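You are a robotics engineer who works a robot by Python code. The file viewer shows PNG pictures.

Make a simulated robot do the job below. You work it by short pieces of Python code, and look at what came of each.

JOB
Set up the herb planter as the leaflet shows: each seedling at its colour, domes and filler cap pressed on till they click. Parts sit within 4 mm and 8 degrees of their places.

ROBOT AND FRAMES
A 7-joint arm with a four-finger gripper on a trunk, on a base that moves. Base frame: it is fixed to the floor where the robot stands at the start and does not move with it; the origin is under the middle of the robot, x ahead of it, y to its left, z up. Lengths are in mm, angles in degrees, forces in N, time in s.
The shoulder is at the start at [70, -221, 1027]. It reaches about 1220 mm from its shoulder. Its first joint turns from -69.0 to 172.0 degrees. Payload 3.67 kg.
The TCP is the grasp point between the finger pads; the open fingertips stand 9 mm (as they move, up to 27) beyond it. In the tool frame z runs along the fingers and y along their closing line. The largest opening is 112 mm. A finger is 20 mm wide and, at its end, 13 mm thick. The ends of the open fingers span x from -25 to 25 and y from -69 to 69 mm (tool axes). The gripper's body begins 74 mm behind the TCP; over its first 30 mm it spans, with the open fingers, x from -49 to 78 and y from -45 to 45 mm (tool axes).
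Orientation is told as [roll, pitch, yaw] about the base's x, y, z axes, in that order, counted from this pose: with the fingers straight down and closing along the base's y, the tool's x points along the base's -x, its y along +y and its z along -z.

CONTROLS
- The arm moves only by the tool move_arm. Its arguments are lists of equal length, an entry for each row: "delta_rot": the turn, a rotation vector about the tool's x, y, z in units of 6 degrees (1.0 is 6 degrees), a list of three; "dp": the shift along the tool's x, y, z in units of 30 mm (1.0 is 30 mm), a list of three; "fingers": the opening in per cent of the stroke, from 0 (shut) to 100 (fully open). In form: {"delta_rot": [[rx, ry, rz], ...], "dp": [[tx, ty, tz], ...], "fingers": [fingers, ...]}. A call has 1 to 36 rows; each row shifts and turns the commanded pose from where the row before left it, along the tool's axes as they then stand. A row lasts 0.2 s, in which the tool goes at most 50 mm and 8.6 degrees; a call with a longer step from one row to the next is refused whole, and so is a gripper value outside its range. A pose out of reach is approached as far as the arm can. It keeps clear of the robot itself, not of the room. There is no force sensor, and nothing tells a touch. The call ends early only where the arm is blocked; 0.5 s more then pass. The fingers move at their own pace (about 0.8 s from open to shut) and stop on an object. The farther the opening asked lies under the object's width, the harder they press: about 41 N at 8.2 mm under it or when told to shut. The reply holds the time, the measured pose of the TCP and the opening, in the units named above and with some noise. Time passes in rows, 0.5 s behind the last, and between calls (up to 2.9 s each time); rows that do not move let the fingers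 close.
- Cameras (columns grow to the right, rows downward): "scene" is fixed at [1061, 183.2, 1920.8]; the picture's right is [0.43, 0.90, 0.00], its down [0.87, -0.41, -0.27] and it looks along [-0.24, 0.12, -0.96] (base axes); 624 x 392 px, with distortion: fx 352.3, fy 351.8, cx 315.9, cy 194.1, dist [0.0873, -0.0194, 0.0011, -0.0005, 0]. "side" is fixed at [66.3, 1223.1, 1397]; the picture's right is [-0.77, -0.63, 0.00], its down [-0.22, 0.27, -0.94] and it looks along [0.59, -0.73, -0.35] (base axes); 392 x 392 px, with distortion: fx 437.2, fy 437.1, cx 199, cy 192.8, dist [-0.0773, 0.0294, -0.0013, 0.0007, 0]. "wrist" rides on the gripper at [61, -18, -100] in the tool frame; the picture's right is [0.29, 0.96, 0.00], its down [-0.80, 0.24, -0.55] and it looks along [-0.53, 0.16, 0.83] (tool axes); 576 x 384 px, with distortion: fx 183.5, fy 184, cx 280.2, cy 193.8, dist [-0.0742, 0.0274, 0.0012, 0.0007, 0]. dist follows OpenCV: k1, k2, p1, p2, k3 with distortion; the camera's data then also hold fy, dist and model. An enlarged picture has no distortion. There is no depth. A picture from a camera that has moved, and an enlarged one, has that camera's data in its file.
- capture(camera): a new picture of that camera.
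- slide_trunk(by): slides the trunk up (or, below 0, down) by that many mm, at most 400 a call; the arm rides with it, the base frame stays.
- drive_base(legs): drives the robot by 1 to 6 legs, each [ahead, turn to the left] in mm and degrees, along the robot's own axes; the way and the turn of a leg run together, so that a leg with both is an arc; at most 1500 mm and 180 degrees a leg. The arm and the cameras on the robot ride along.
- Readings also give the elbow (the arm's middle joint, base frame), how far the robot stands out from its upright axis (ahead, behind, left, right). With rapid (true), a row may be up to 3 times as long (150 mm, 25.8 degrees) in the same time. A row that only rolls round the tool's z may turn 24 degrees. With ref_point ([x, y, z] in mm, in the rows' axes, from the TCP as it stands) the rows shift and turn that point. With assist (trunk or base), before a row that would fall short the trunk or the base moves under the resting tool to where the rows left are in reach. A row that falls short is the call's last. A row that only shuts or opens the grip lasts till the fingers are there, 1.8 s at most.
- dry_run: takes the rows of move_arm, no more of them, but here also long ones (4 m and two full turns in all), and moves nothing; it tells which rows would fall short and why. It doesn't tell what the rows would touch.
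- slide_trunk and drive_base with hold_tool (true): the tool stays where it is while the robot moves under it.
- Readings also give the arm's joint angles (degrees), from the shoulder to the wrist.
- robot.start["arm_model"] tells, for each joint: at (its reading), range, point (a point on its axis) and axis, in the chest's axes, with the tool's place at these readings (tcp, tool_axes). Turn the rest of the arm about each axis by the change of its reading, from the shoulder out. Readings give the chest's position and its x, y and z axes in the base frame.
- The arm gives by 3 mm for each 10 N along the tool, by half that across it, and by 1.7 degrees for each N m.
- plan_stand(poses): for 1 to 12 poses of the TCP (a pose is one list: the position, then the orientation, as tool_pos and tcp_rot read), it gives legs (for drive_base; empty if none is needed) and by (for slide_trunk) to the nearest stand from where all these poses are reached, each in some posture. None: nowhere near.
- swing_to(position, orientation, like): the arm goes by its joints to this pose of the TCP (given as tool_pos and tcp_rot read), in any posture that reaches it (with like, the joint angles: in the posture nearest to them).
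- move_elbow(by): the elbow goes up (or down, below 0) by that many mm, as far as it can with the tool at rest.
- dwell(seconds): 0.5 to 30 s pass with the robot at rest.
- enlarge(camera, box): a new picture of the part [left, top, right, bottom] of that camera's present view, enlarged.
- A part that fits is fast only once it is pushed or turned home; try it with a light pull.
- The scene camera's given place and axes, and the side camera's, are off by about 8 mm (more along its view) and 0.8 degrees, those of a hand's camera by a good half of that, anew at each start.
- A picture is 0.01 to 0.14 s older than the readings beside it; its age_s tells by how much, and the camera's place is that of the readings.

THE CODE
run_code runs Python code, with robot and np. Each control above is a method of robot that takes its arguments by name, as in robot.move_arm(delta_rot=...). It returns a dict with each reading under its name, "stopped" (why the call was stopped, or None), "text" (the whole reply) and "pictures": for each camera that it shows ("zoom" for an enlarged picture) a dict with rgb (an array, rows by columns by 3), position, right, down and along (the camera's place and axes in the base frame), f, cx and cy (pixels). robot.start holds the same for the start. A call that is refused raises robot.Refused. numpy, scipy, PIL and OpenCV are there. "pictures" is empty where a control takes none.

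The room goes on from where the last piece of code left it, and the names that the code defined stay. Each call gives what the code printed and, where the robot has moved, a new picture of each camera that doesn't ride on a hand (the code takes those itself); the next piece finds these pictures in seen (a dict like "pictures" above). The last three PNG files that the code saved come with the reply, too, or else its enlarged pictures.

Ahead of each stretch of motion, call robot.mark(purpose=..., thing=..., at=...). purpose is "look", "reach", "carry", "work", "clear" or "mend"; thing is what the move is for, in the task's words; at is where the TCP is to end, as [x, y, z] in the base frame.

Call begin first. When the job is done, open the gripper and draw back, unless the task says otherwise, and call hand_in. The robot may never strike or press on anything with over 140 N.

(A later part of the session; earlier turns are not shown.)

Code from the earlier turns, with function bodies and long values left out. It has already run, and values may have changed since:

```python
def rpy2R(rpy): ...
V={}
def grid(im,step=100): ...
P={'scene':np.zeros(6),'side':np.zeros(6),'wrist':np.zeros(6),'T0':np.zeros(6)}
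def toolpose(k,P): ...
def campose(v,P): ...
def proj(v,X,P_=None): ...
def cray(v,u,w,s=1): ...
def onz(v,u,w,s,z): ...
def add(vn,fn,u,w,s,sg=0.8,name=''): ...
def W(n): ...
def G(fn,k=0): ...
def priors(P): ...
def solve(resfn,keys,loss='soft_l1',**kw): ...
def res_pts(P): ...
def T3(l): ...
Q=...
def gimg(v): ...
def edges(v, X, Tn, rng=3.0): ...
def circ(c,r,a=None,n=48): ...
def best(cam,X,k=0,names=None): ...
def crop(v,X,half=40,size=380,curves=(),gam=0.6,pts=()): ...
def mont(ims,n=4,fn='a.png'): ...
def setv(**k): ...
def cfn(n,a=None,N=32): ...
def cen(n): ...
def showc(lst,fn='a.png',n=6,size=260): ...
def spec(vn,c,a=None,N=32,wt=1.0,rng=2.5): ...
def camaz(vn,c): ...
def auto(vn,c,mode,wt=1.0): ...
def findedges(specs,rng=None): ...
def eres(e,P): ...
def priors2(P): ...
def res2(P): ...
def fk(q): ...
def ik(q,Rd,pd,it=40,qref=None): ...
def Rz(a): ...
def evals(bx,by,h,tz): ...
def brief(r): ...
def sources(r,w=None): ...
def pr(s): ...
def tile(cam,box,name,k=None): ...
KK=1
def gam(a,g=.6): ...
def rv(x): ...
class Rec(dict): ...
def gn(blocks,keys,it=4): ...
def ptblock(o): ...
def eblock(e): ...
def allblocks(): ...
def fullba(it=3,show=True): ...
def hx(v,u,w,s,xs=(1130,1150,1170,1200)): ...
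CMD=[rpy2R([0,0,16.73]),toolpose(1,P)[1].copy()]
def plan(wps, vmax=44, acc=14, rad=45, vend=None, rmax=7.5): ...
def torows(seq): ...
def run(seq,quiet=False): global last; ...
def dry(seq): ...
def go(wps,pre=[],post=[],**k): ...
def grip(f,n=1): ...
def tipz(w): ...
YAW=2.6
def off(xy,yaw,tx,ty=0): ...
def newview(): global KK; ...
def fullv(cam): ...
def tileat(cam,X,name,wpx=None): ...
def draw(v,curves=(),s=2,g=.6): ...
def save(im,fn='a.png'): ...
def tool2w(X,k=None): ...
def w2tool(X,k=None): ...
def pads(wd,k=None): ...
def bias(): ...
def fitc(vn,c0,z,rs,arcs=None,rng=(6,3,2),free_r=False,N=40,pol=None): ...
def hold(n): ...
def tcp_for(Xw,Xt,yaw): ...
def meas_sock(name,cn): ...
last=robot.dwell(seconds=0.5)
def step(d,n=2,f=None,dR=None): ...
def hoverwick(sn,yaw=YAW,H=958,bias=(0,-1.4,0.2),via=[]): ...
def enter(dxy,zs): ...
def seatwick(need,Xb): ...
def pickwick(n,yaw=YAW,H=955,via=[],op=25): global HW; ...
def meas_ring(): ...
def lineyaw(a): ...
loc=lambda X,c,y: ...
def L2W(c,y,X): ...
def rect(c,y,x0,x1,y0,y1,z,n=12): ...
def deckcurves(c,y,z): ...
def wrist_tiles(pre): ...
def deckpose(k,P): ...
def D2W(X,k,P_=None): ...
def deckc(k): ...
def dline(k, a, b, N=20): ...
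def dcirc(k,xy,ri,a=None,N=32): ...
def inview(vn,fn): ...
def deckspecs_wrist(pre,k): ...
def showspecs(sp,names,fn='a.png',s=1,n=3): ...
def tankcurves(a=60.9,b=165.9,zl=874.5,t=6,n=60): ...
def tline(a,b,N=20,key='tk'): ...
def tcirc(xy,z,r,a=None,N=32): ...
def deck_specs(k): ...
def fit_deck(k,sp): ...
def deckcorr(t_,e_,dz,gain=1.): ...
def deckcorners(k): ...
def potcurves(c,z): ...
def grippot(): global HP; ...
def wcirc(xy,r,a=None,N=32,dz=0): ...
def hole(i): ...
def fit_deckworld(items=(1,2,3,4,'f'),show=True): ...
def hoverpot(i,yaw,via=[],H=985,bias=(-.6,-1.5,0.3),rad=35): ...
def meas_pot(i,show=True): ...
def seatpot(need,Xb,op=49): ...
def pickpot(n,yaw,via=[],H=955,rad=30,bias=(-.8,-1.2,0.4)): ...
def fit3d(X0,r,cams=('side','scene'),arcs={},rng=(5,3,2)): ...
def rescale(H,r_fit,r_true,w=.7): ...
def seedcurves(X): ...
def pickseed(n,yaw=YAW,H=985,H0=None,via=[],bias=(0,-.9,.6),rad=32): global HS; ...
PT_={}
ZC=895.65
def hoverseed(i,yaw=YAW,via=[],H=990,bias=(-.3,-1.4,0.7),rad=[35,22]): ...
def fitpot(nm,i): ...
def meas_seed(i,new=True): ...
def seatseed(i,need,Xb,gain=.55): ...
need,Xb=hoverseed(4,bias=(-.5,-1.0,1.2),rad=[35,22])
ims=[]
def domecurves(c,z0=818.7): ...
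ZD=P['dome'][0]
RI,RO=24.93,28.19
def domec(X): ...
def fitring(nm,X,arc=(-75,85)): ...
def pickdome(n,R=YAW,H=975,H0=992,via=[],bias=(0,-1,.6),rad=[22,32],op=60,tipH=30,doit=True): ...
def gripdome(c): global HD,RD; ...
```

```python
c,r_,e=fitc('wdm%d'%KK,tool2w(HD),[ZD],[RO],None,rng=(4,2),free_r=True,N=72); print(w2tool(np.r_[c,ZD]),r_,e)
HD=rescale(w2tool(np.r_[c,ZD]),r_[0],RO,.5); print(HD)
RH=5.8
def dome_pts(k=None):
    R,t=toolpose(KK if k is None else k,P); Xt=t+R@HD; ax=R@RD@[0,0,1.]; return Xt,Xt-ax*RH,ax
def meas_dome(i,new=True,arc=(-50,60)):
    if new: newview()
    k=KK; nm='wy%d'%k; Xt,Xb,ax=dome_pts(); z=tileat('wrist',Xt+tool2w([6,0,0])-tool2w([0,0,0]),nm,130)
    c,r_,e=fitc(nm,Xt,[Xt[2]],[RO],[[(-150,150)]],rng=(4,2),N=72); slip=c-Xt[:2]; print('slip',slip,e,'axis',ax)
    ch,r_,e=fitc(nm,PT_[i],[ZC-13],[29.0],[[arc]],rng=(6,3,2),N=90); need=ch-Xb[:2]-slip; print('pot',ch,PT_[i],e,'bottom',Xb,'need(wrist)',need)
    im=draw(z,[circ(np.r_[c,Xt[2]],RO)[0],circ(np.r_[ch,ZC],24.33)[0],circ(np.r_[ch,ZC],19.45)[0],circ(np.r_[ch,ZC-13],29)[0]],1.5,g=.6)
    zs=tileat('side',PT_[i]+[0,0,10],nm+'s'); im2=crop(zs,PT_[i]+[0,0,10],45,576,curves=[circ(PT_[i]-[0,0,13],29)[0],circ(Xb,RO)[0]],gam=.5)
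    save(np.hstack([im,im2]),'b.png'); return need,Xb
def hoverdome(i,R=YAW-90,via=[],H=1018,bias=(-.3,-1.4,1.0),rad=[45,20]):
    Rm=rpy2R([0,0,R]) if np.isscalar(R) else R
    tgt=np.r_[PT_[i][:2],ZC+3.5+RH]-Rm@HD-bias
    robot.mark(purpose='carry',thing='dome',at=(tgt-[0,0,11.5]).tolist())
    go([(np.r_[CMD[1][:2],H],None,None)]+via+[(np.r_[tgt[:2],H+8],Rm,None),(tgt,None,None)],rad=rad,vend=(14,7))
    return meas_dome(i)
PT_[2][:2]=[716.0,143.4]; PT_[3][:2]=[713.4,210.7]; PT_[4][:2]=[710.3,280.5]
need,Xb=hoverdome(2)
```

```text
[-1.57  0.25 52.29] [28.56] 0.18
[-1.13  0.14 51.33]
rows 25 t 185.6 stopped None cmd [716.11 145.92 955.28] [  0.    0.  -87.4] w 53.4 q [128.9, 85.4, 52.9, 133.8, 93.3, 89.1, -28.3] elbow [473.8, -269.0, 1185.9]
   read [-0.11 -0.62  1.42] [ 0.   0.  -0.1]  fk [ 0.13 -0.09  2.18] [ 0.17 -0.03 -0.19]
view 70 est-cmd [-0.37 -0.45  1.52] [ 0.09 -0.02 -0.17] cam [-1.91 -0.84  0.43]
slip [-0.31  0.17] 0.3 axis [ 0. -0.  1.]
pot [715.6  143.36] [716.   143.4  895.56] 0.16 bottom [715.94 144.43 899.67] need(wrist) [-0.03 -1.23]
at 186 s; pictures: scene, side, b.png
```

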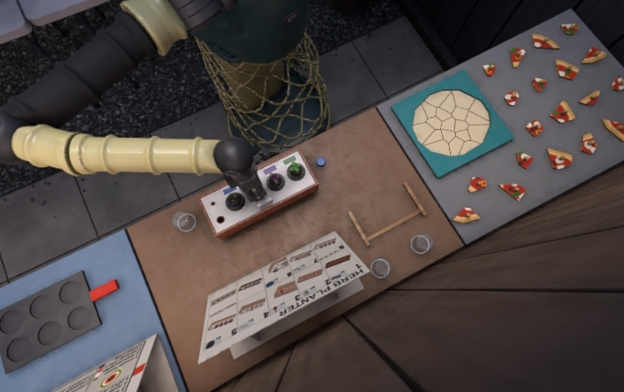

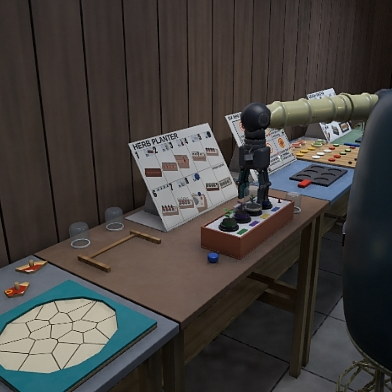

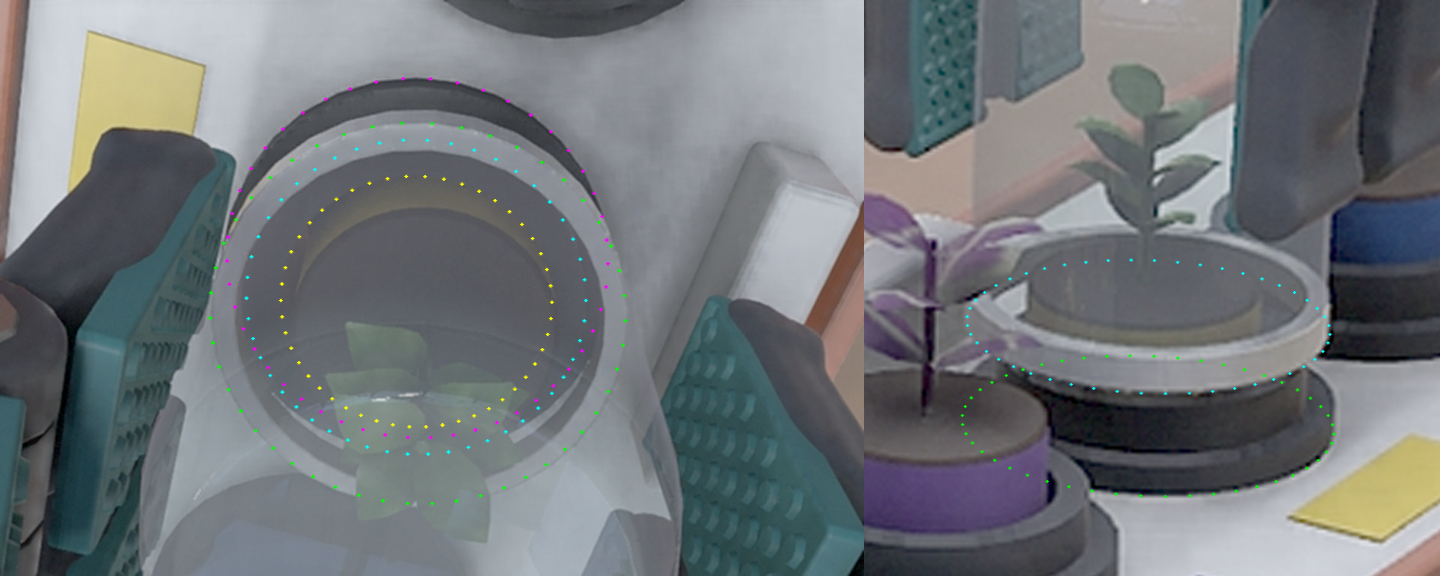

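```python
P['drad']=np.array([28.35,24.95,5.7])
def joint_dome(i,show=True):
    k=KK; nm='wy%d'%k; ns=nm+'s'; Xt,Xb,ax=dome_pts(); P['_d']=Xt.copy(); P['_p']=PT_[i][:2].copy()
    def az(vn,X): t=campose(V[vn],P)[1]; return np.degrees(np.arctan2(t[1]-X[1],t[0]-X[0]))
    aw,as_=az(nm,Xt),az(ns,Xt)
    def dcf(a,ri,low,N): return lambda P:circ(P['_d']-[0,0,P['drad'][2]*low],P['drad'][ri],a,N)
    def pcf(a,N): return lambda P:circ(np.r_[P['_p'],ZC-13],29.0,a,N)
    sp=[dict(v=nm,fn=dcf((aw+70,aw+150),0,0,14)),dict(v=nm,fn=dcf((aw-150,aw-70),0,0,14)),dict(v=nm,fn=dcf((aw-45,aw+45),0,1,16)),dict(v=nm,fn=dcf((aw-80,aw+80),1,0,26)),dict(v=nm,fn=pcf((aw-50,aw+60),26)),
        dict(v=ns,fn=dcf((as_-40,as_+70),0,1,20)),dict(v=ns,fn=dcf((as_-40,as_+150),0,0,26)),dict(v=ns,fn=dcf((as_-50,as_+60),1,0,16)),dict(v=ns,fn=pcf((as_-15,as_+90),24))]
    for e in sp: e.update(wt=1,rng=3)
    T0=P['T%d'%k].copy()
    pri=[(lambda P:np.r_[P['T%d'%k][:3]/[.8,.8,.5],(P['_p']-PT_[i][:2])/.6,(P['drad']-[28.35,24.95,5.7])/.12,(w2tool(P['_d'])[2]-HD[2])/1.0],0),(lambda P:P['T%d'%k][3:]/.03,0)]
    P['_p']=fitc(nm,PT_[i],[ZC-13],[29.0],[[(-50,60)]],rng=(6,3,2),N=90)[0]
    for g in(3,2,2):
        findedges(sp,g); sd=gn([eblock(e) for e in sp]+pri,['_d','_p','drad','T%d'%k],3)
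    H=w2tool(P['_d']); Xb=P['_d']-[0,0,P['drad'][2]]; need=P['_p']-Xb[:2]
    print('joint: dome',P['_d'],sd['_d'],'pot',P['_p'],'rad',P['drad'],'T',P['T%d'%k][:3],'in hand',H,HD,'bottom z',round(Xb[2],2),'need',need)
    if show:
        im=draw(V[nm],[e['fn'](P)[0] for e in sp if e['v']==nm],1.5); im2=crop(V[ns],PT_[i]+[0,0,10],45,576,curves=[e['fn'](P)[0] for e in sp if e['v']==ns],gam=.5); save(np.hstack([im,im2]),'b.png')
    return need,Xb,H
need,Xb,H=joint_dome(2)
```

```text
joint: dome [716.2  144.63 905.76] [0.18 0.29 0.15] pot [715.96 143.39] rad [28.33 24.97  5.72] T [ 0.36  0.02 -0.04] in hand [-0.94  0.05 51.  ] [-1.13  0.14 51.33] bottom z 900.04 need [-0.23 -1.24]
at 186 s; pictures: b.png
```

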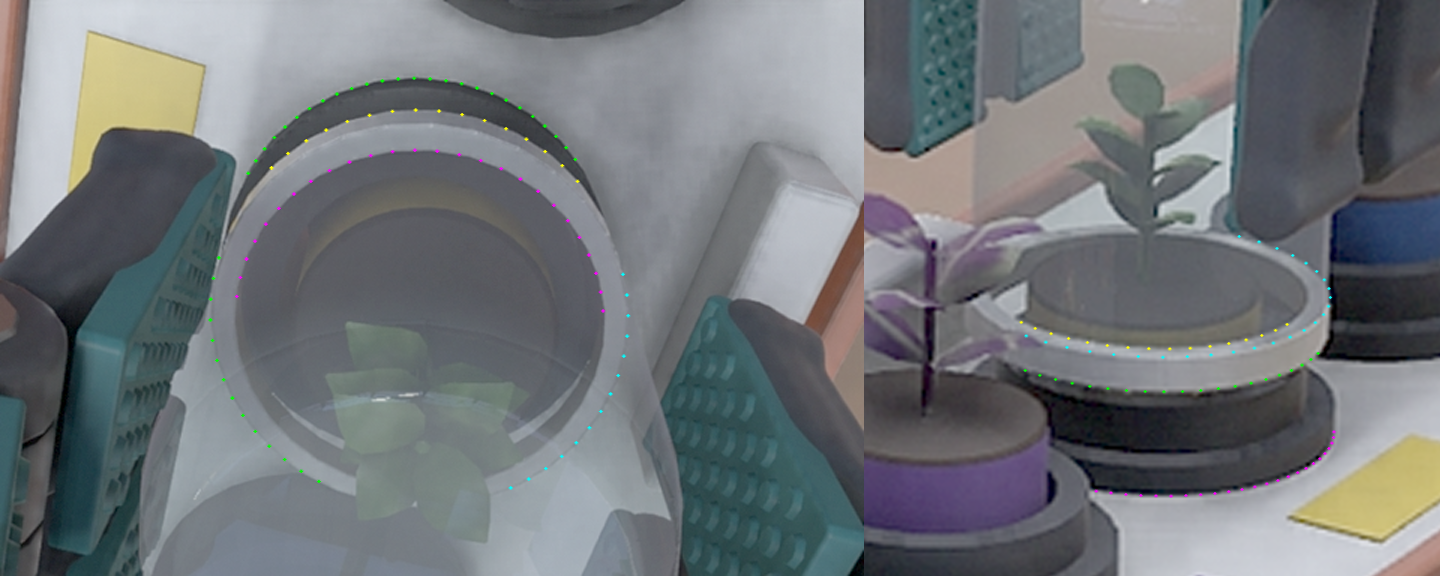

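```python
HD=H; RO=28.33; RH=5.72
run(step([-0.25,-1.0,-3.0],2)); meas_dome(2); need,Xb,H=joint_dome(2)
```

```text
rows 2 t 186.4 stopped None cmd [715.86 144.92 952.28] [  0.    0.  -87.4] w 53.4 q [128.7, 85.5, 52.7, 133.8, 93.0, 88.9, -28.4] elbow [472.0, -272.3, 1183.5]
   read [-0.26 -2.02  1.02] [ 0.   0.  -0.1]  fk [0.39 0.3  2.06] [ 0.15  0.02 -0.17]
view 71 est-cmd [-0.34 -0.57  1.37] [ 0.1   0.03 -0.14] cam [-1.98  0.59  0.73]
slip [-0.06 -0.02] 0.32 axis [ 0. -0.  1.]
pot [715.67 142.98] [716.   143.4  895.56] 0.16 bottom [715.57 143.51 896.94] need(wrist) [ 0.16 -0.52]
joint: dome [715.92 143.92 902.6 ] [0.18 0.29 0.16] pot [716.  143.4] rad [28.33 24.98  5.74] T [ 0.33  0.39 -0.14] in hand [-0.92  0.05 50.92] [-0.94  0.05 51.  ] bottom z 896.86 need [ 0.08 -0.52]
at 186 s; pictures: scene, side, b.png
```

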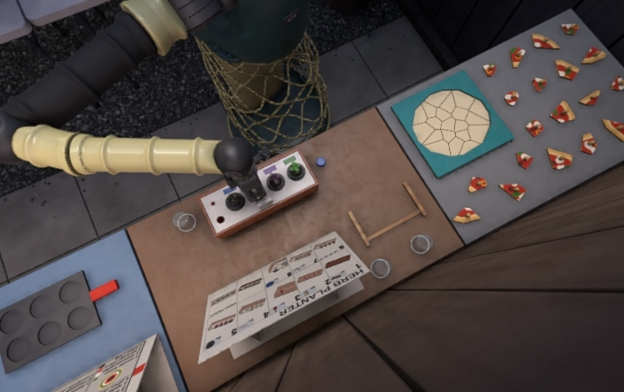

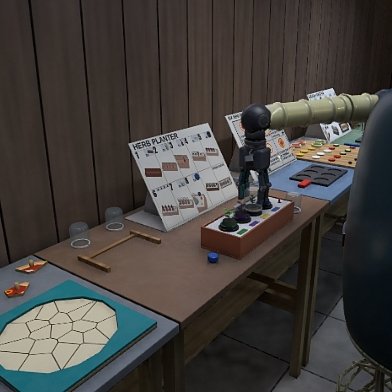

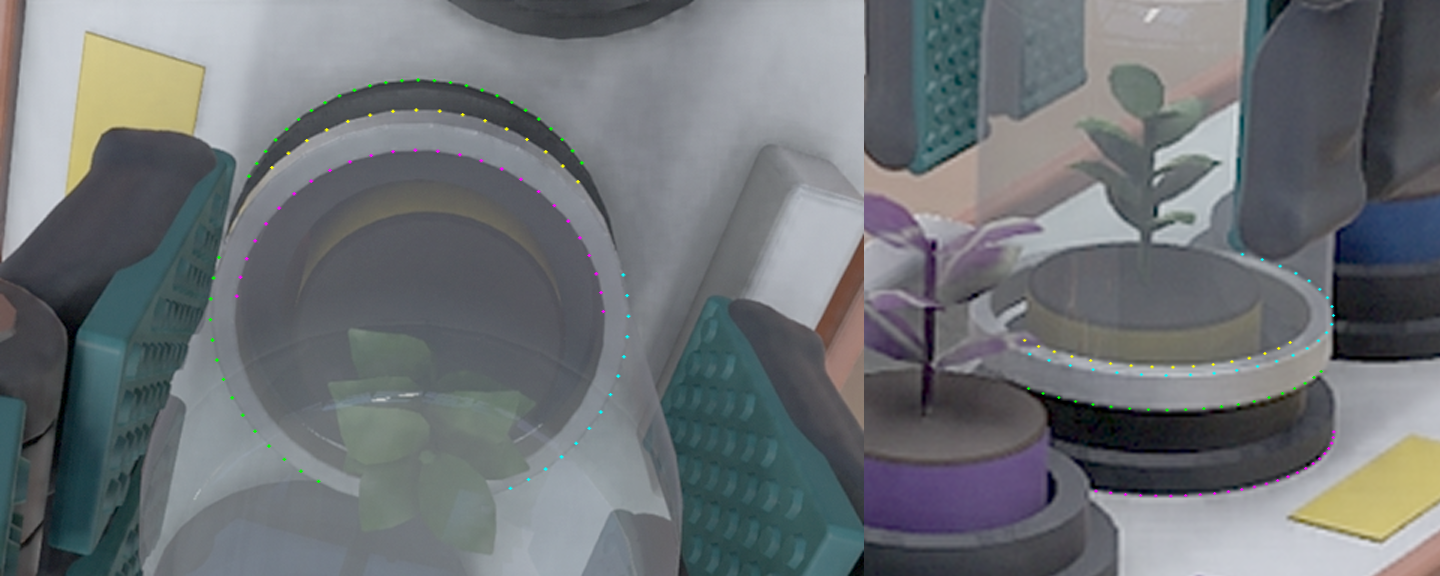

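```python
HD=H
enter([0.0,-0.45],[0.7,2.5,6,9.2]); meas_dome(2); need,Xb,H=joint_dome(2)
```

```text
rows 4 t 187.3 stopped None cmd [715.86 144.47 943.08] [  0.    0.  -87.4] w 53.4 q [128.2, 85.7, 52.2, 133.8, 92.1, 88.2, -28.6] elbow [471.0, -272.1, 1182.2]
   read [ 0.44 -1.77  2.82] [ 0.1  0.  -0.1]  fk [ 0.99 -0.57  3.59] [ 0.19 -0.11 -0.13]
view 72 est-cmd [ 0.44 -1.21  2.92] [ 0.11 -0.04 -0.14] cam [-0.68 -1.37  1.77]
slip [-0.09 -0.01] 0.22 axis [ 0. -0.  1.]
pot [716.17 142.83] [716.   143.4  895.56] 0.19 bottom [716.42 142.46 889.36] need(wrist) [-0.16  0.38]
joint: dome [716.4  142.62 894.86] [0.19 0.3  0.16] pot [716.15 143.04] rad [28.3  25.    5.73] T [-0.03  0.18 -0.11] in hand [-0.93  0.05 51.03] [-0.92  0.05 50.92] bottom z 889.13 need [-0.25  0.42]
at 187 s; pictures: scene, side, b.png
```

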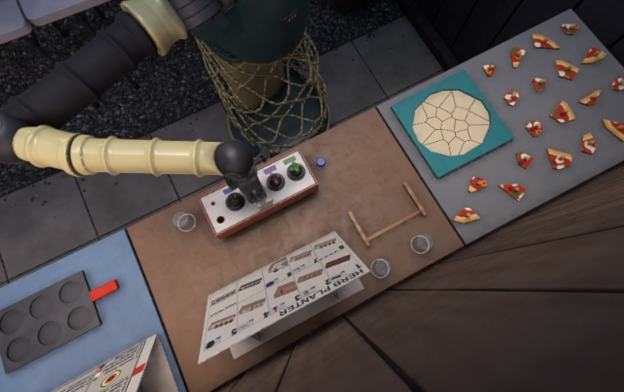

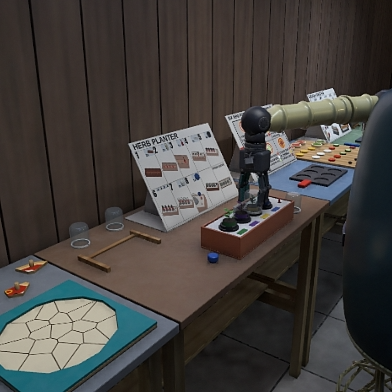

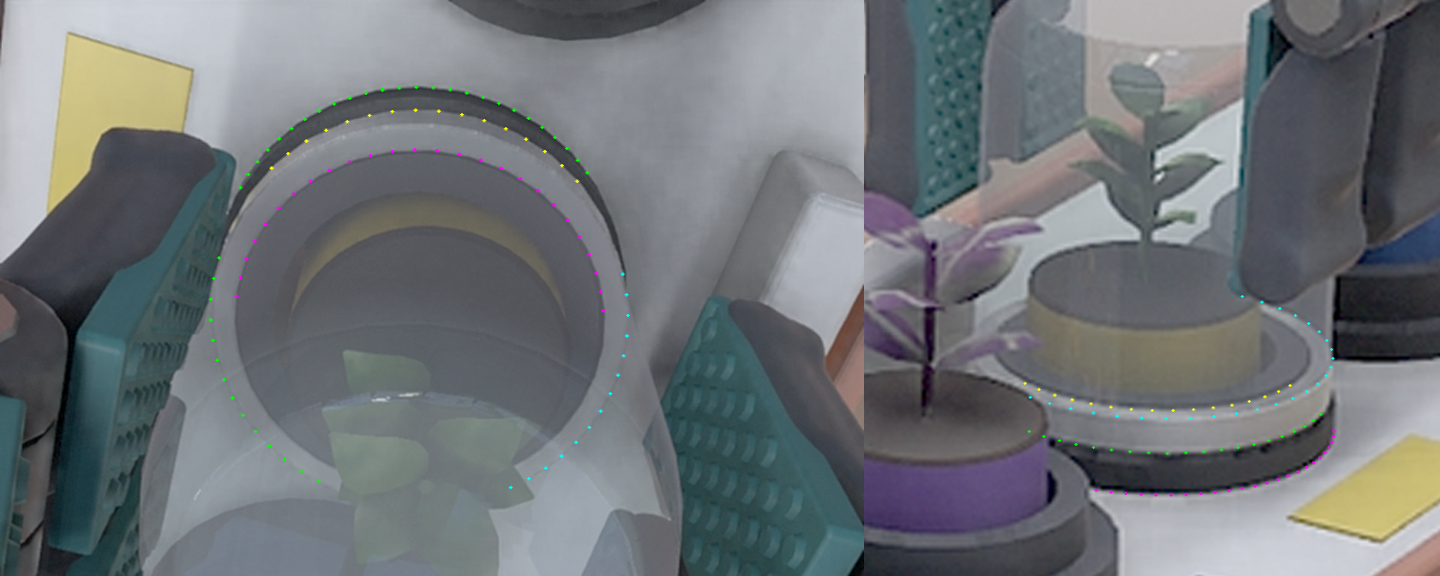

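```python
robot.mark(purpose='work',thing='dome',at=(CMD[1]+[0,0,-2]).tolist())
enter([-0.1,0.2],[2,4,6]); meas_dome(2); need,Xb,H=joint_dome(2)
```

```text
rows 3 t 188.1 stopped None cmd [715.76 144.67 937.08] [  0.    0.  -87.4] w 53.4 q [128.0, 85.4, 52.0, 133.7, 92.1, 88.1, -28.5] elbow [473.0, -271.3, 1182.0]
   read [ 0.04 -1.77  7.32] [-0.1  0.1 -0.1]  fk [-1.42 -1.26  6.46] [-0.04  0.12 -0.11]
view 73 est-cmd [-0.66 -1.49  6.97] [-0.09  0.12 -0.13] cam [-0.53 -1.36  7.29]
slip [-0.06  0.02] 0.22 axis [0. 0. 1.]
pot [715.1  142.36] [716.   143.4  895.56] 0.19 bottom [715.07 142.18 887.41] need(wrist) [0.09 0.16]
joint: dome [716.1  143.09 893.74] [0.19 0.3  0.16] pot [716.13 143.09] rad [28.3  24.99  5.74] T [1.02 0.76 0.13] in hand [-0.78  0.04 50.45] [-0.92  0.05 50.92] bottom z 888.0 need [ 0.04 -0.  ]
at 188 s; pictures: scene, side, b.png
```

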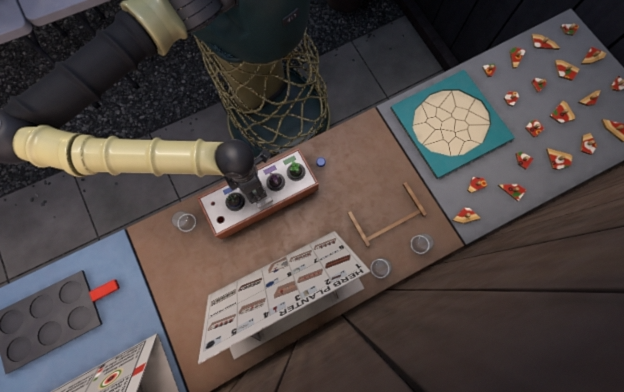

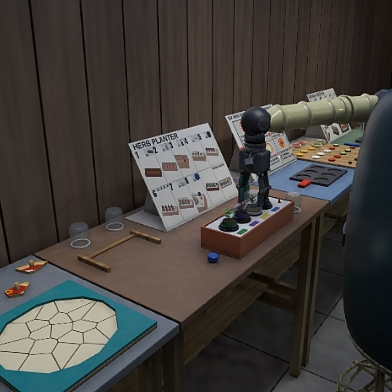

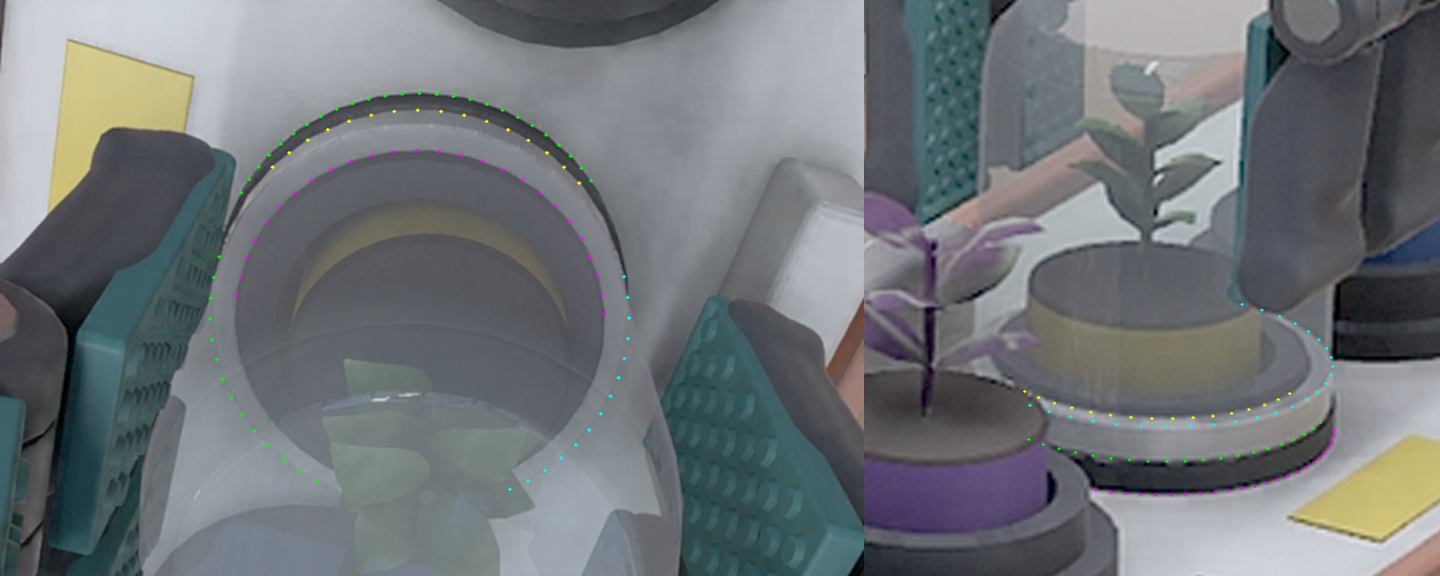

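```python
def pull_check(i,up_):
    run(step([0,0,up_],2)); newview()
    zs=tileat('side',PT_[i]+[0,0,5],'pc%d'%KK); zw=tileat('wrist',dome_pts()[0],'pw%d'%KK,130)
    save(np.hstack([draw(zw,[],1.5),crop(zs,PT_[i]+[0,0,10],45,576,curves=[circ(PT_[i]-[0,0,13],29,(130,260),20)[0]],gam=.5)]),'c.png'); print('dome bottom',dome_pts()[1])
pull_check(2,9.3)
```

```text
rows 2 t 188.8 stopped None cmd [715.76 144.67 946.38] [  0.    0.  -87.4] w 53.4 q [128.4, 85.7, 52.2, 133.9, 92.3, 88.4, -28.5] elbow [468.2, -272.5, 1179.2]
   read [-0.36 -2.37  0.42] [ 0.1  0.  -0.1]  fk [-0.77 -1.98  0.06] [ 0.16 -0.04 -0.13]
view 74 est-cmd [-0.69 -1.66 -0.09] [ 0.13 -0.03 -0.14] cam [-1.2   0.39 -1.41]
dome bottom [715.18 142.22 889.65]
at 189 s; pictures: scene, side, c.png
```

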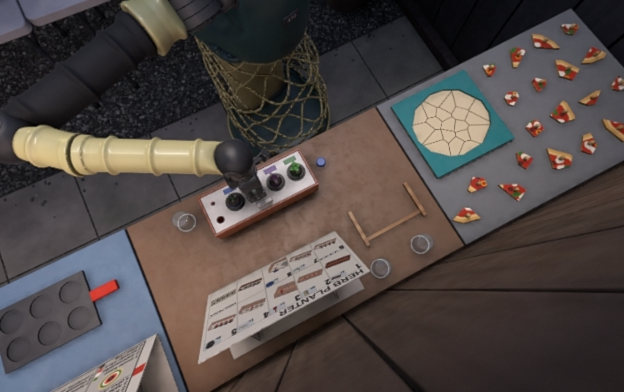

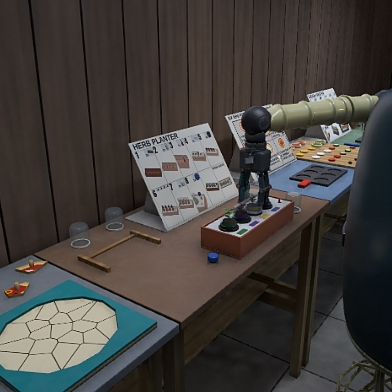

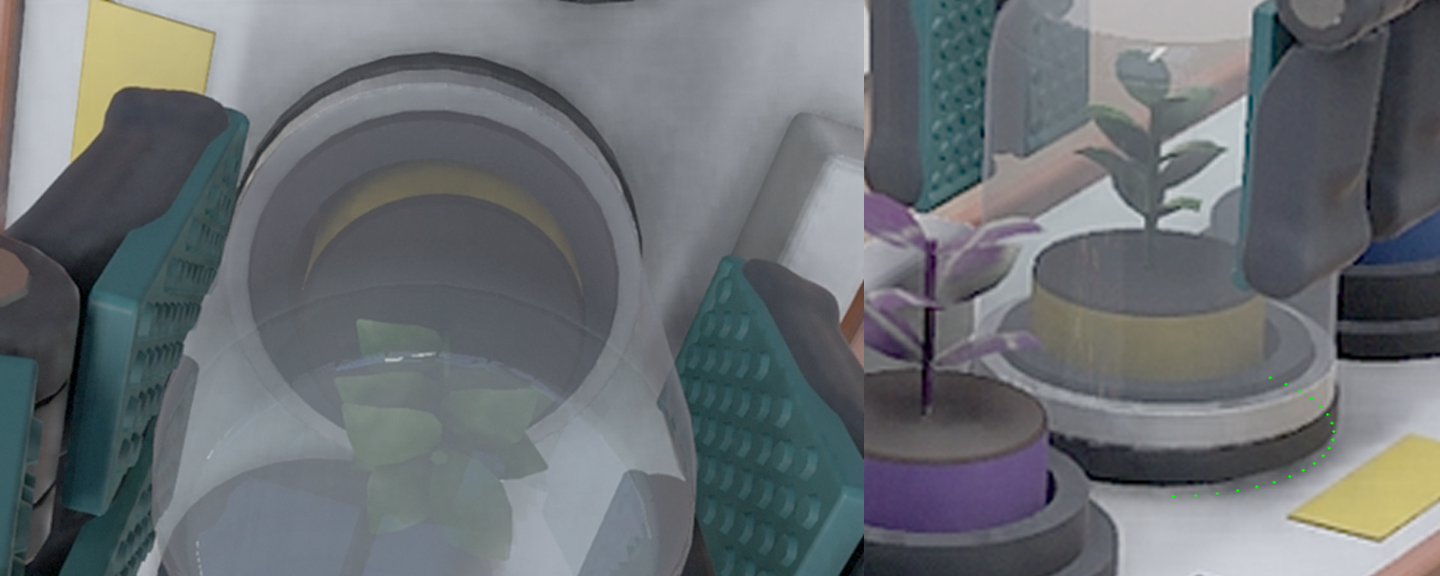

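```python
def setdown_release(dz=-4.0):
    run(step([0,0,dz],1),quiet=True)
    robot.mark(purpose='clear',thing='dome',at=(CMD[1]+[0,0,55]).tolist()); run(grip(58),quiet=True)
def gripdome(c):
    global HD,RD
    run(grip(38)); newview(); nm='wdm%d'%KK; X=np.r_[c,ZD]; o=w2tool(X); X=tool2w([o[0],0,o[2]]); X[2]=ZD; z=tileat('wrist',X,nm,150)
    c,r_,e=fitring(nm,X); c,r_,e=fitc(nm,np.r_[c,ZD],[ZD],[RO],None,rng=(3,2),free_r=True,N=72)
    HD=rescale(w2tool(np.r_[c,ZD]),r_[0],RO,.6); RD=toolpose(KK,P)[0].T; print('in hand',HD,r_,e)
    save(draw(z,domec(tool2w(HD)),1.5))
setdown_release()
pickdome('d1',YAW-90,H=975,H0=1012,via=[([705,-20,1005],None,None)],rad=[25,60,35],bias=(-1,-1.3,.3))
print(fit3d(np.r_[PT_[2][:2],893.4],[RO],arcs={'side':(-40,100),'scene':(-80,80)}))
```

```text
rows 15 t 193.6 stopped None cmd [697.   -90.02 874.62] [  0.    0.  -87.4] w 67.2 q [124.7, 113.4, 58.1, 124.6, 79.4, 97.6, -61.6] elbow [270.3, -304.8, 1041.3]
   read [ 0.5  -0.78 -0.52] [ 0.  -0.1 -0.1]  fk [ 0.85 -1.21  1.65] [ 0.08 -0.22 -0.07]
view 75 est-cmd [ 0.22 -0.58  0.52] [ 0.06 -0.16 -0.09] cam [-1.59  1.05  0.33]
before grip [-0.61 -1.46 50.59] 0.23
rows 1 t 194.1 stopped None cmd [697.   -90.02 874.62] [  0.    0.  -87.4] w 55.6 q [124.7, 113.5, 58.2, 124.7, 79.5, 97.7, -61.6] elbow [270.3, -304.8, 1041.3]
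   read [ 0.   -0.78 -0.22] [ 0.  -0.1 -0.1]  fk [ 0.1  -0.78  2.15] [ 0.16 -0.18 -0.06]
view 76 est-cmd [-0.38 -0.42  0.91] [ 0.1  -0.14 -0.09] cam [-2.1   1.03  0.69]
in hand [-0.32 -0.37 51.24] [28.25] 0.16
(array([717.5 , 142.4 , 894.89]), [0.33, 0.72])
at 194 s; pictures: scene, side, a.png
```

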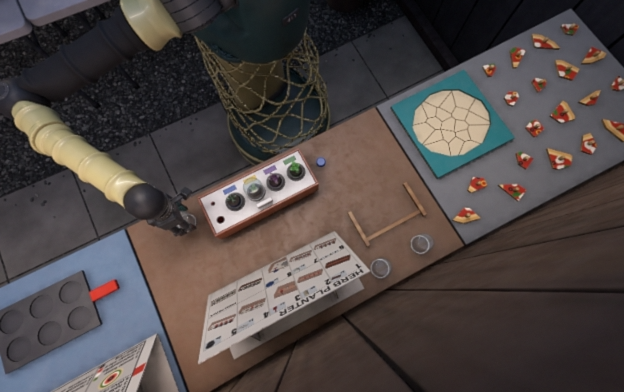

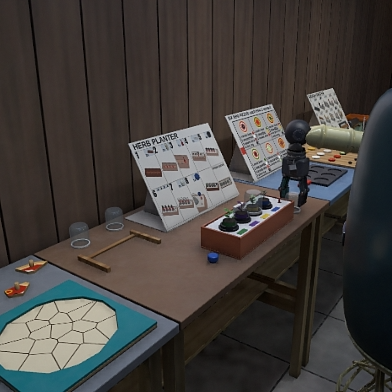

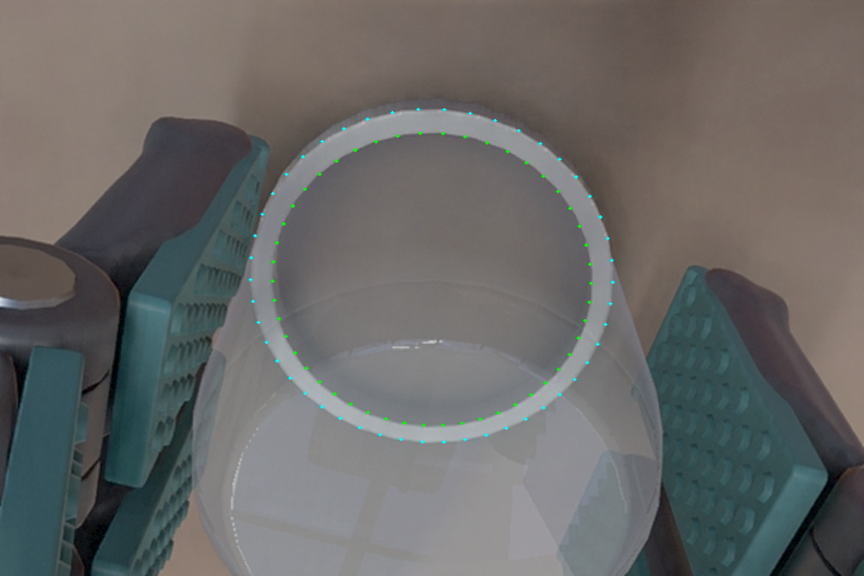

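```python
run(hold(1))
PT_[1][:2]=[718.0,76.0]
need,Xb=hoverdome(1,bias=(-.2,-.8,1.3),rad=[45,20]); need,Xb,H=joint_dome(1)
```

```text
rows 1 t 194.4 stopped None cmd [697.   -90.02 874.62] [  0.    0.  -87.4] w 55.6 q [124.7, 113.5, 58.2, 124.7, 79.5, 97.7, -61.6] elbow [270.3, -304.8, 1041.3]
   read [-1.1  -1.48  1.18] [ 0.  -0.1 -0.1]  fk [ 0.   -0.77  2.12] [ 0.16 -0.18 -0.06]
rows 15 t 197.8 stopped None cmd [718.55  77.13 954.81] [  0.    0.  -87.4] w 55.6 q [121.3, 94.0, 63.3, 131.7, 91.4, 94.6, -37.6] elbow [414.3, -291.2, 1138.9]
   read [ 0.65 -1.03  1.49] [ 0.  -0.1 -0.1]  fk [ 1.32 -1.11  0.98] [ 0.14 -0.14 -0.03]
view 77 est-cmd [ 0.68 -0.96  1.18] [ 0.08 -0.13 -0.06] cam [-0.52 -0.51  0.95]
slip [-0.   -0.05] 0.19 axis [0. 0. 1.]
pot [718.16  75.65] [718.    76.   895.64] 0.2 bottom [718.99  75.91 899.03] need(wrist) [-0.83 -0.21]
joint: dome [719.3   76.18 905.3 ] [0.19 0.31 0.16] pot [718.47  75.77] rad [28.33 24.96  5.7 ] T [0.3  0.14 0.12] in hand [-0.19 -0.36 50.81] [-0.32 -0.37 51.24] bottom z 899.59 need [-0.82 -0.41]
at 198 s; pictures: scene, side, b.png
```

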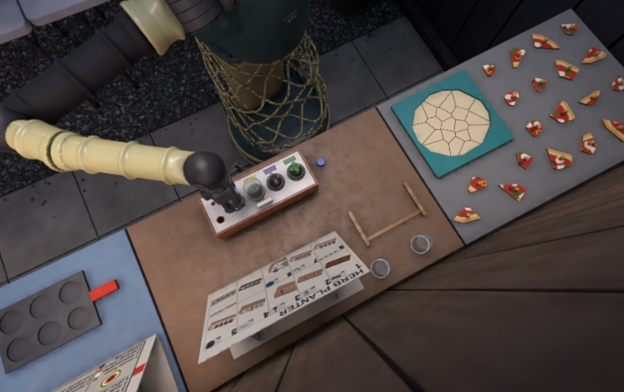

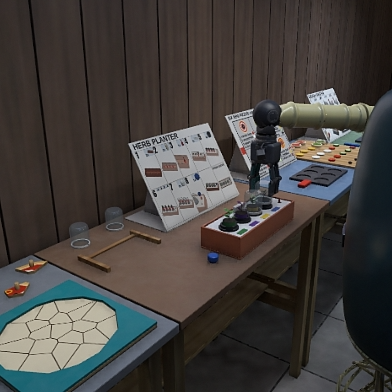

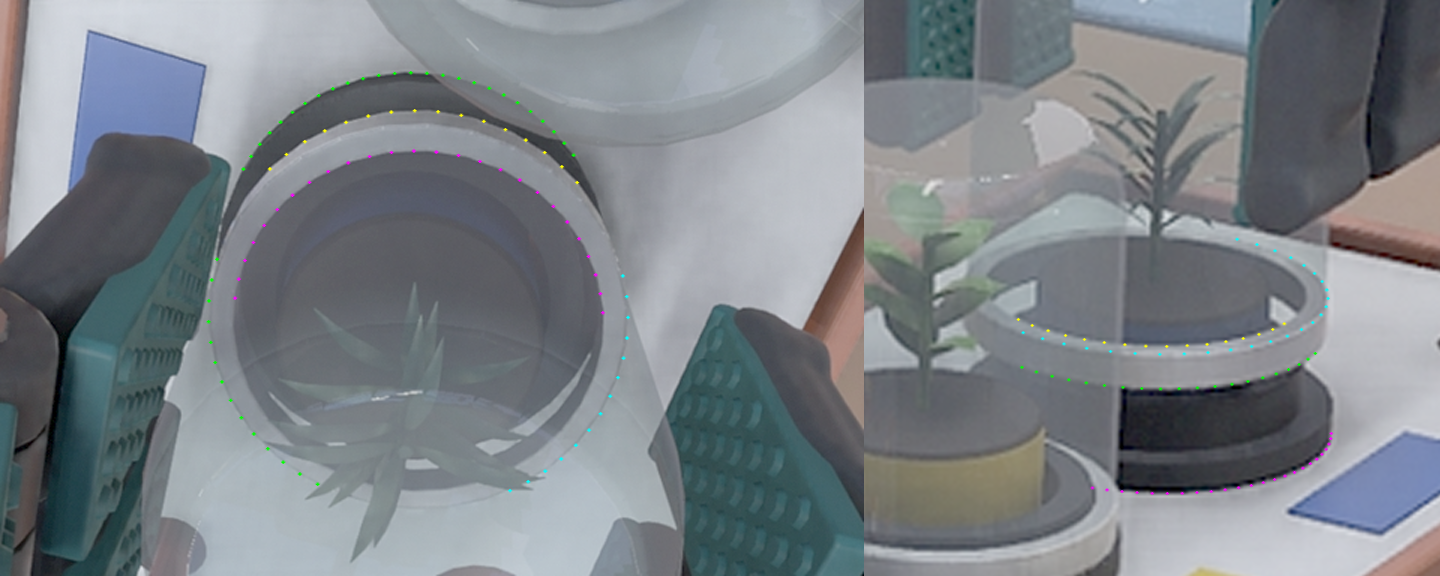

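```python
def dome_home(i,need,Xb,H,gain=.8):
    global HD
    HD=H
    if np.linalg.norm(need)>.45:
        run(step([need[0]*gain,need[1]*gain,ZC+1.3-Xb[2]],2)); meas_dome(i); need,Xb,H=joint_dome(i); HD=H
        if np.linalg.norm(need)>.9: print('still off'); return None
    dz=Xb[2]-(ZC-8); g=Xb[2]-ZC
    enter(need*.6,[g*.5,g+1.2,g+4.5,dz]); meas_dome(i); need,Xb,H=joint_dome(i)
    if Xb[2]>ZC-8+3: print('not down'); return None
    robot.mark(purpose='work',thing='dome',at=(CMD[1]+[0,0,-2]).tolist())
    enter(need*.4,[2.5,5,7]); meas_dome(i); need,Xb,H=joint_dome(i)
    return Xb
Xb=dome_home(1,need,Xb,H)
if Xb is not None and Xb[2]<ZC-8+.8: pull_check(1,10.3)
```

```text
rows 2 t 198.7 stopped None cmd [717.9   76.81 952.16] [  0.    0.  -87.4] w 55.6 q [121.2, 94.1, 63.1, 131.7, 91.1, 94.4, -37.7] elbow [413.2, -295.3, 1136.7]
   read [ 0.1  -1.51  1.44] [ 0.  -0.1 -0.1]  fk [ 2.03 -1.59  1.3 ] [ 0.1  -0.21 -0.04]
view 78 est-cmd [ 0.66 -1.3   1.  ] [ 0.08 -0.15 -0.1 ] cam [-0.96 -0.32 -0.46]
slip [-0.04 -0.03] 0.15 axis [-0.  0.  1.]
pot [718.25  75.25] [718.    76.   895.64] 0.15 bottom [718.34  75.37 896.64] need(wrist) [-0.04 -0.09]
joint: dome [718.59  75.97 902.6 ] [0.19 0.31 0.16] pot [718.51  75.77] rad [28.3  24.95  5.72] T [0.27 0.54 0.09] in hand [-0.13 -0.38 50.65] [-0.19 -0.36 50.81] bottom z 896.88 need [-0.07 -0.2 ]
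rows 4 t 199.8 stopped None cmd [717.85  76.69 942.94] [  0.    0.  -87.4] w 55.6 q [120.6, 94.2, 62.4, 132.0, 90.2, 93.5, -37.5] elbow [413.9, -295.2, 1137.2]
   read [0.35 0.71 2.86] [ 0.11 -0.3  -0.1 ]  fk [ 0.34 -0.58  1.12] [ 0.03 -0.21 -0.06]
view 79 est-cmd [-0.17  0.13  1.83] [ 0.07 -0.26 -0.08] cam [-2.21  0.38  1.2 ]
slip [-0.07  0.02] 0.14 axis [-0.  0.  1.]
pot [717.69  76.69] [718.    76.   895.64] 0.19 bottom [717.55  76.73 888.39] need(wrist) [ 0.2  -0.06]
joint: dome [718.04  76.55 893.84] [0.19 0.31 0.16] pot [718.13  76.59] rad [28.3  24.99  5.72] T [ 0.47 -0.11 -0.11] in hand [-0.21 -0.35 50.82] [-0.13 -0.38 50.65] bottom z 888.11 need [0.09 0.04]
rows 3 t 200.5 stopped None cmd [717.89  76.7  935.94] [  0.    0.  -87.4] w 55.6 q [120.6, 94.2, 62.3, 132.0, 90.0, 93.3, -37.5] elbow [413.9, -295.2, 1137.2]
   read [0.21 0.7  9.76] [ 0.02 -0.4  -0.1 ]  fk [-1.55 -0.53  8.51] [ 0.03 -0.43 -0.07]
view 80 est-cmd [-0.99  0.14  8.93] [ 0.01 -0.4  -0.08] cam [-2.27  0.36  8.1 ]
slip [-0.05  0.  ] 0.17 axis [-0.  0.  1.]
pot [718.    76.55] [718.    76.   895.64] 0.38 bottom [716.91  76.7  888.49] need(wrist) [ 1.14 -0.15]
joint: dome [718.03  76.6  893.61] [0.19 0.32 0.17] pot [718.06  76.67] rad [28.32 25.02  5.75] T [ 1.09  0.02 -0.33] in hand [-0.26 -0.33 50.93] [-0.13 -0.38 50.65] bottom z 887.86 need [0.03 0.07]
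rows 2 t 201.4 stopped None cmd [717.89  76.7  946.24] [  0.    0.  -87.4] w 55.6 q [120.9, 94.4, 62.5, 132.0, 90.3, 93.6, -37.6] elbow [408.8, -294.5, 1134.5]
   read [-0.49 -0.8  -0.14] [ 0.12 -0.4  -0.1 ]  fk [-0.67 -1.56  0.45] [ 0.21 -0.42 -0.13]
view 81 est-cmd [-0.72 -0.82 -0.19] [ 0.16 -0.39 -0.09] cam [-1.27  0.62 -1.56]
dome bottom [717.17  75.88 889.67]
at 201 s; pictures: scene, side, b.png, c.png
```

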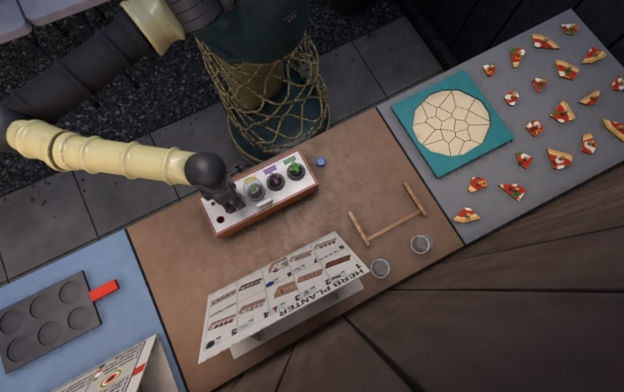

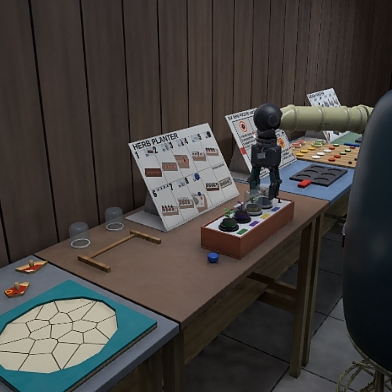

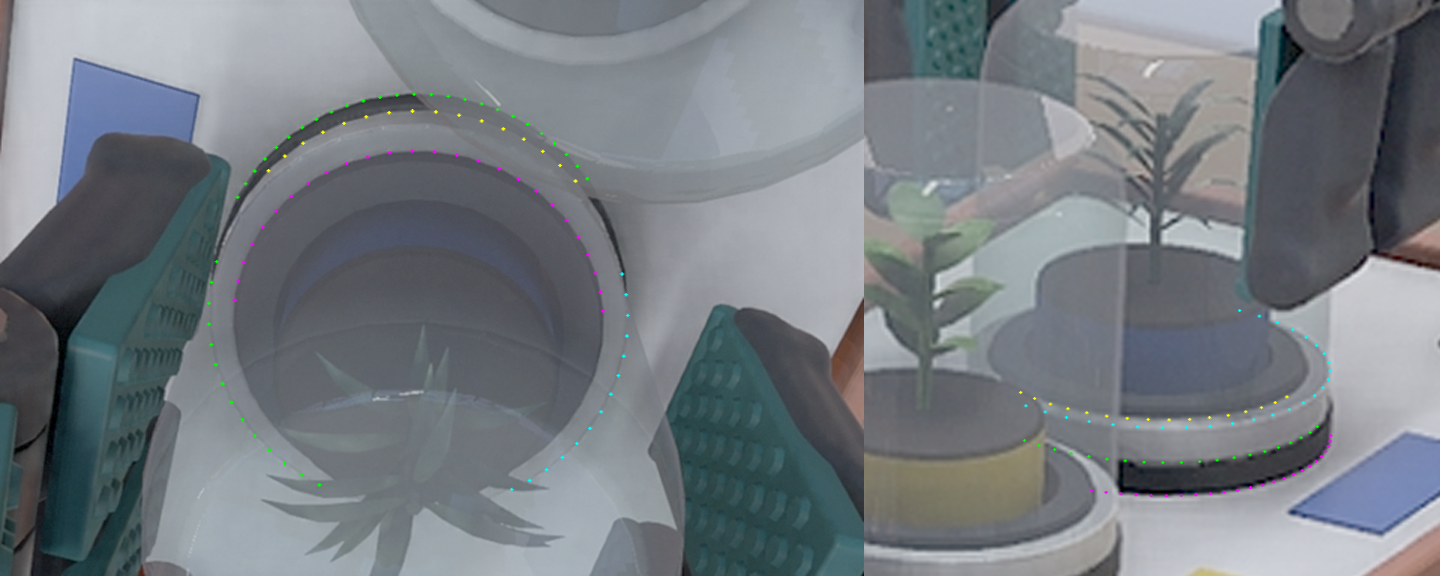

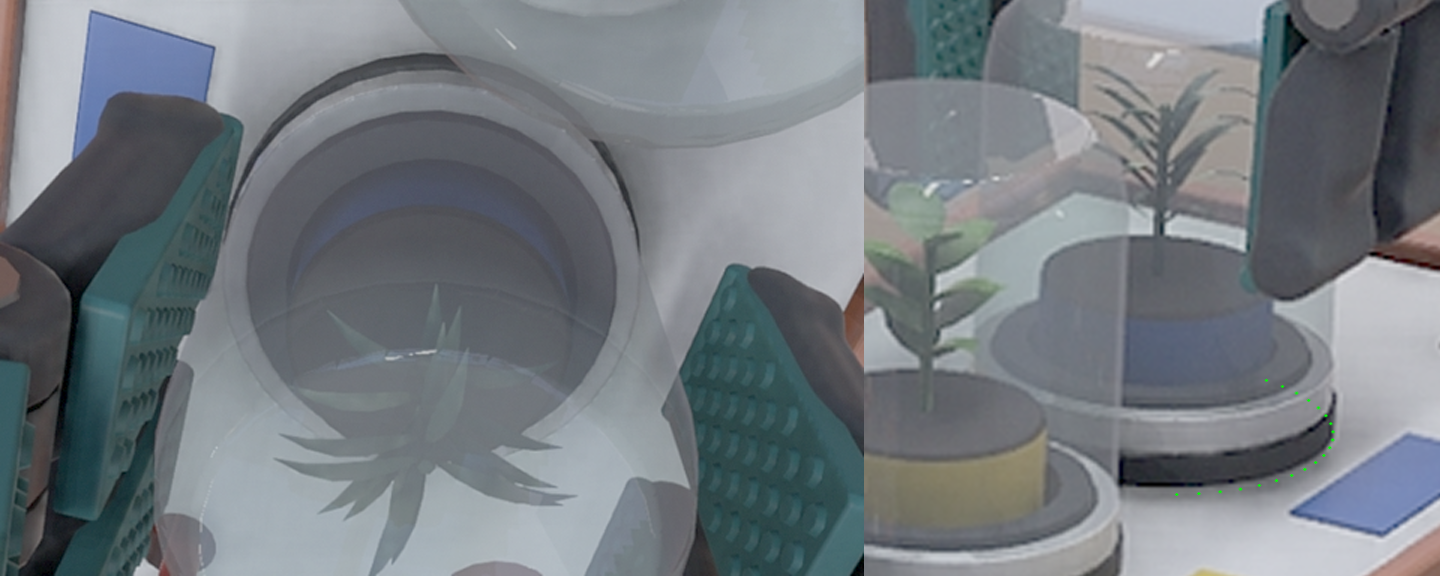

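```python
setdown_release(-3.4)
print(last['text'])
LF={n:T3(Q[n])[0] for n in('lf_bl','lf_tl','lf_tr','lf_br')}; print(LF)
uu,vv=np.meshgrid(np.linspace(0,1,85),np.linspace(0,1,60)); uu=uu.ravel()[:,None]; vv=vv.ravel()[:,None]
LP=(1-vv)*((1-uu)*LF['lf_bl']+uu*LF['lf_br'])+vv*((1-uu)*LF['lf_tl']+uu*LF['lf_tr']); LP=np.vstack([LP,LP+[5,0,-3]])
def segd(a,b,X):
    d=b-a; t=np.clip((X-a)@d/(d@d),0,1); return np.linalg.norm(X-a-t[:,None]*d,axis=1).min()
def boxd(R,p,lo,hi,X): L=(X-p)@R; return np.linalg.norm(np.maximum(np.maximum(np.array(lo)-L,L-hi),0),axis=1).min()
def clear(R,p,elb):
    wr=p+R@[0,0,-221.5]
    return dict(fore=round(segd(wr,elb,LP)-46,0),body=round(min(boxd(R,p,[-32,-46,-170],[32,46,-70],LP),boxd(R,p,[-50,-18,-120],[0,18,-72],LP)),0),cam=round(boxd(R,p,[55,-42,-130],[95,0,-82],LP),0),fing=round(boxd(R,p,[-27,-57,-75],[27,57,27],LP),0))
Rb=Rz(16.7)
for tz in(1155,1255,1355):
  tb=np.array([129.4,394.4,tz])
  for tilt in(0,8,12):
    R=rv([-tilt,0,0])@rpy2R([0,0,YAW-90]); p=np.r_[P['d3_'],861]+R@[0,0,-14]
    q,e,pts=ik(np.array([102,32,64,85,103,72,-28.]),Rb.T@R,Rb.T@(p-tb),80); elb=Rb@pts[3]+tb
    print(tz,tilt,np.round(q),round(e,1),np.round(elb),np.round(p+R@[0,0,-221.5]),clear(R,p,elb))
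for p,yaw,el in[((987.3,498,869),-87.3,(759,92,1234)),((1076,598,862),2.6,(778,230,1175))]:
    tb=np.array([129.4,394.4,1155]); q,e,pts=ik(np.array([102,32,64,85,103,72,-28.]),Rb.T@rpy2R([0,0,yaw]),Rb.T@(np.array(p)-tb),80); print(np.round(Rb@pts[3]+tb),el)
```

```text
t: 202.5
tool_pos: [718.1, 75.3, 943.2]
tcp_rot: [-0.2, 0.3, -87.6]
width: 64.6
joint angles: [120.7, 94.2, 62.1, 131.8, 90.5, 93.3, -37.7]
elbow: [410.4, -294.9, 1133.8]
joints allow a turn about the tool's z of: [210.0, -130.0]
trunk travel left (down, up): [-602.0, 238.0]
robot x, y, heading: [129.3, 394.3, 16.7]
stands out: [531.0, 280.0, 300.0, 827.0]
chest position: [127.9, 394.1, 1153.1]
chest axes: [[0.9578, 0.2874, -0.0002], [-0.2874, 0.9578, 0.0006], [0.0004, -0.0005, 1.0]]
{'lf_bl': array([919.36, 312.27, 829.52]), 'lf_tl': array([1071.31,  316.95, 1082.14]), 'lf_tr': array([1079.46, -103.47, 1082.73]), 'lf_br': array([ 929.66, -106.92,  823.  ])}
1155 0 [101.  37.  64.  74. 104.  74. -42.] 0.0 [ 755.   54. 1220.] [1080.  388. 1096.] {'fore': np.float64(6.0), 'body': np.float64(38.0), 'cam': np.float64(125.0), 'fing': np.float64(49.0)}
1155 8 [103.  33.  60.  72. 103.  78. -41.] 0.0 [ 762.   88. 1236.] [1080.  421. 1094.] {'fore': np.float64(29.0), 'body': np.float64(50.0), 'cam': np.float64(143.0), 'fing': np.float64(60.0)}
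1155 12 [103.  31.  57.  71. 102.  80. -40.] 0.0 [ 765.  106. 1243.] [1080.  437. 1091.] {'fore': np.float64(40.0), 'body': np.float64(58.0), 'cam': np.float64(149.0), 'fing': np.float64(66.0)}
1255 0 [ 93.  35.  65.  71. 101.  69. -43.] 0.0 [ 763.   67. 1264.] [1080.  388. 1096.] {'fore': np.float64(9.0), 'body': np.float64(38.0), 'cam': np.float64(125.0), 'fing': np.float64(49.0)}
1255 8 [ 95.  31.  60.  70.  99.  73. -40.] 0.0 [ 771.  100. 1278.] [1080.  421. 1094.] {'fore': np.float64(32.0), 'body': np.float64(50.0), 'cam': np.float64(143.0), 'fing': np.float64(60.0)}
1255 12 [ 96.  29.  58.  68.  99.  75. -39.] 0.0 [ 774.  118. 1283.] [1080.  437. 1091.] {'fore': np.float64(43.0), 'body': np.float64(58.0), 'cam': np.float64(149.0), 'fing': np.float64(66.0)}
1355 0 [ 85.  33.  66.  66.  98.  64. -44.] 0.0 [ 765.   87. 1302.] [1080.  388. 1096.] {'fore': np.float64(12.0), 'body': np.float64(38.0), 'cam': np.float64(125.0), 'fing': np.float64(49.0)}
1355 8 [ 87.  29.  62.  64.  96.  68. -41.] 0.0 [ 773.  120. 1312.] [1080.  421. 1094.] {'fore': np.float64(37.0), 'body': np.float64(50.0), 'cam': np.float64(143.0), 'fing': np.float64(60.0)}
1355 12 [ 87.  27.  60.  63.  95.  71. -40.] 0.0 [ 776.  138. 1315.] [1080.  437. 1091.] {'fore': np.float64(48.0), 'body': np.float64(58.0), 'cam': np.float64(149.0), 'fing': np.float64(66.0)}
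[ 764.   97. 1236.] (759, 92, 1234)
[ 780.  229. 1173.] (778, 230, 1175)
at 203 s; pictures: scene, side
```

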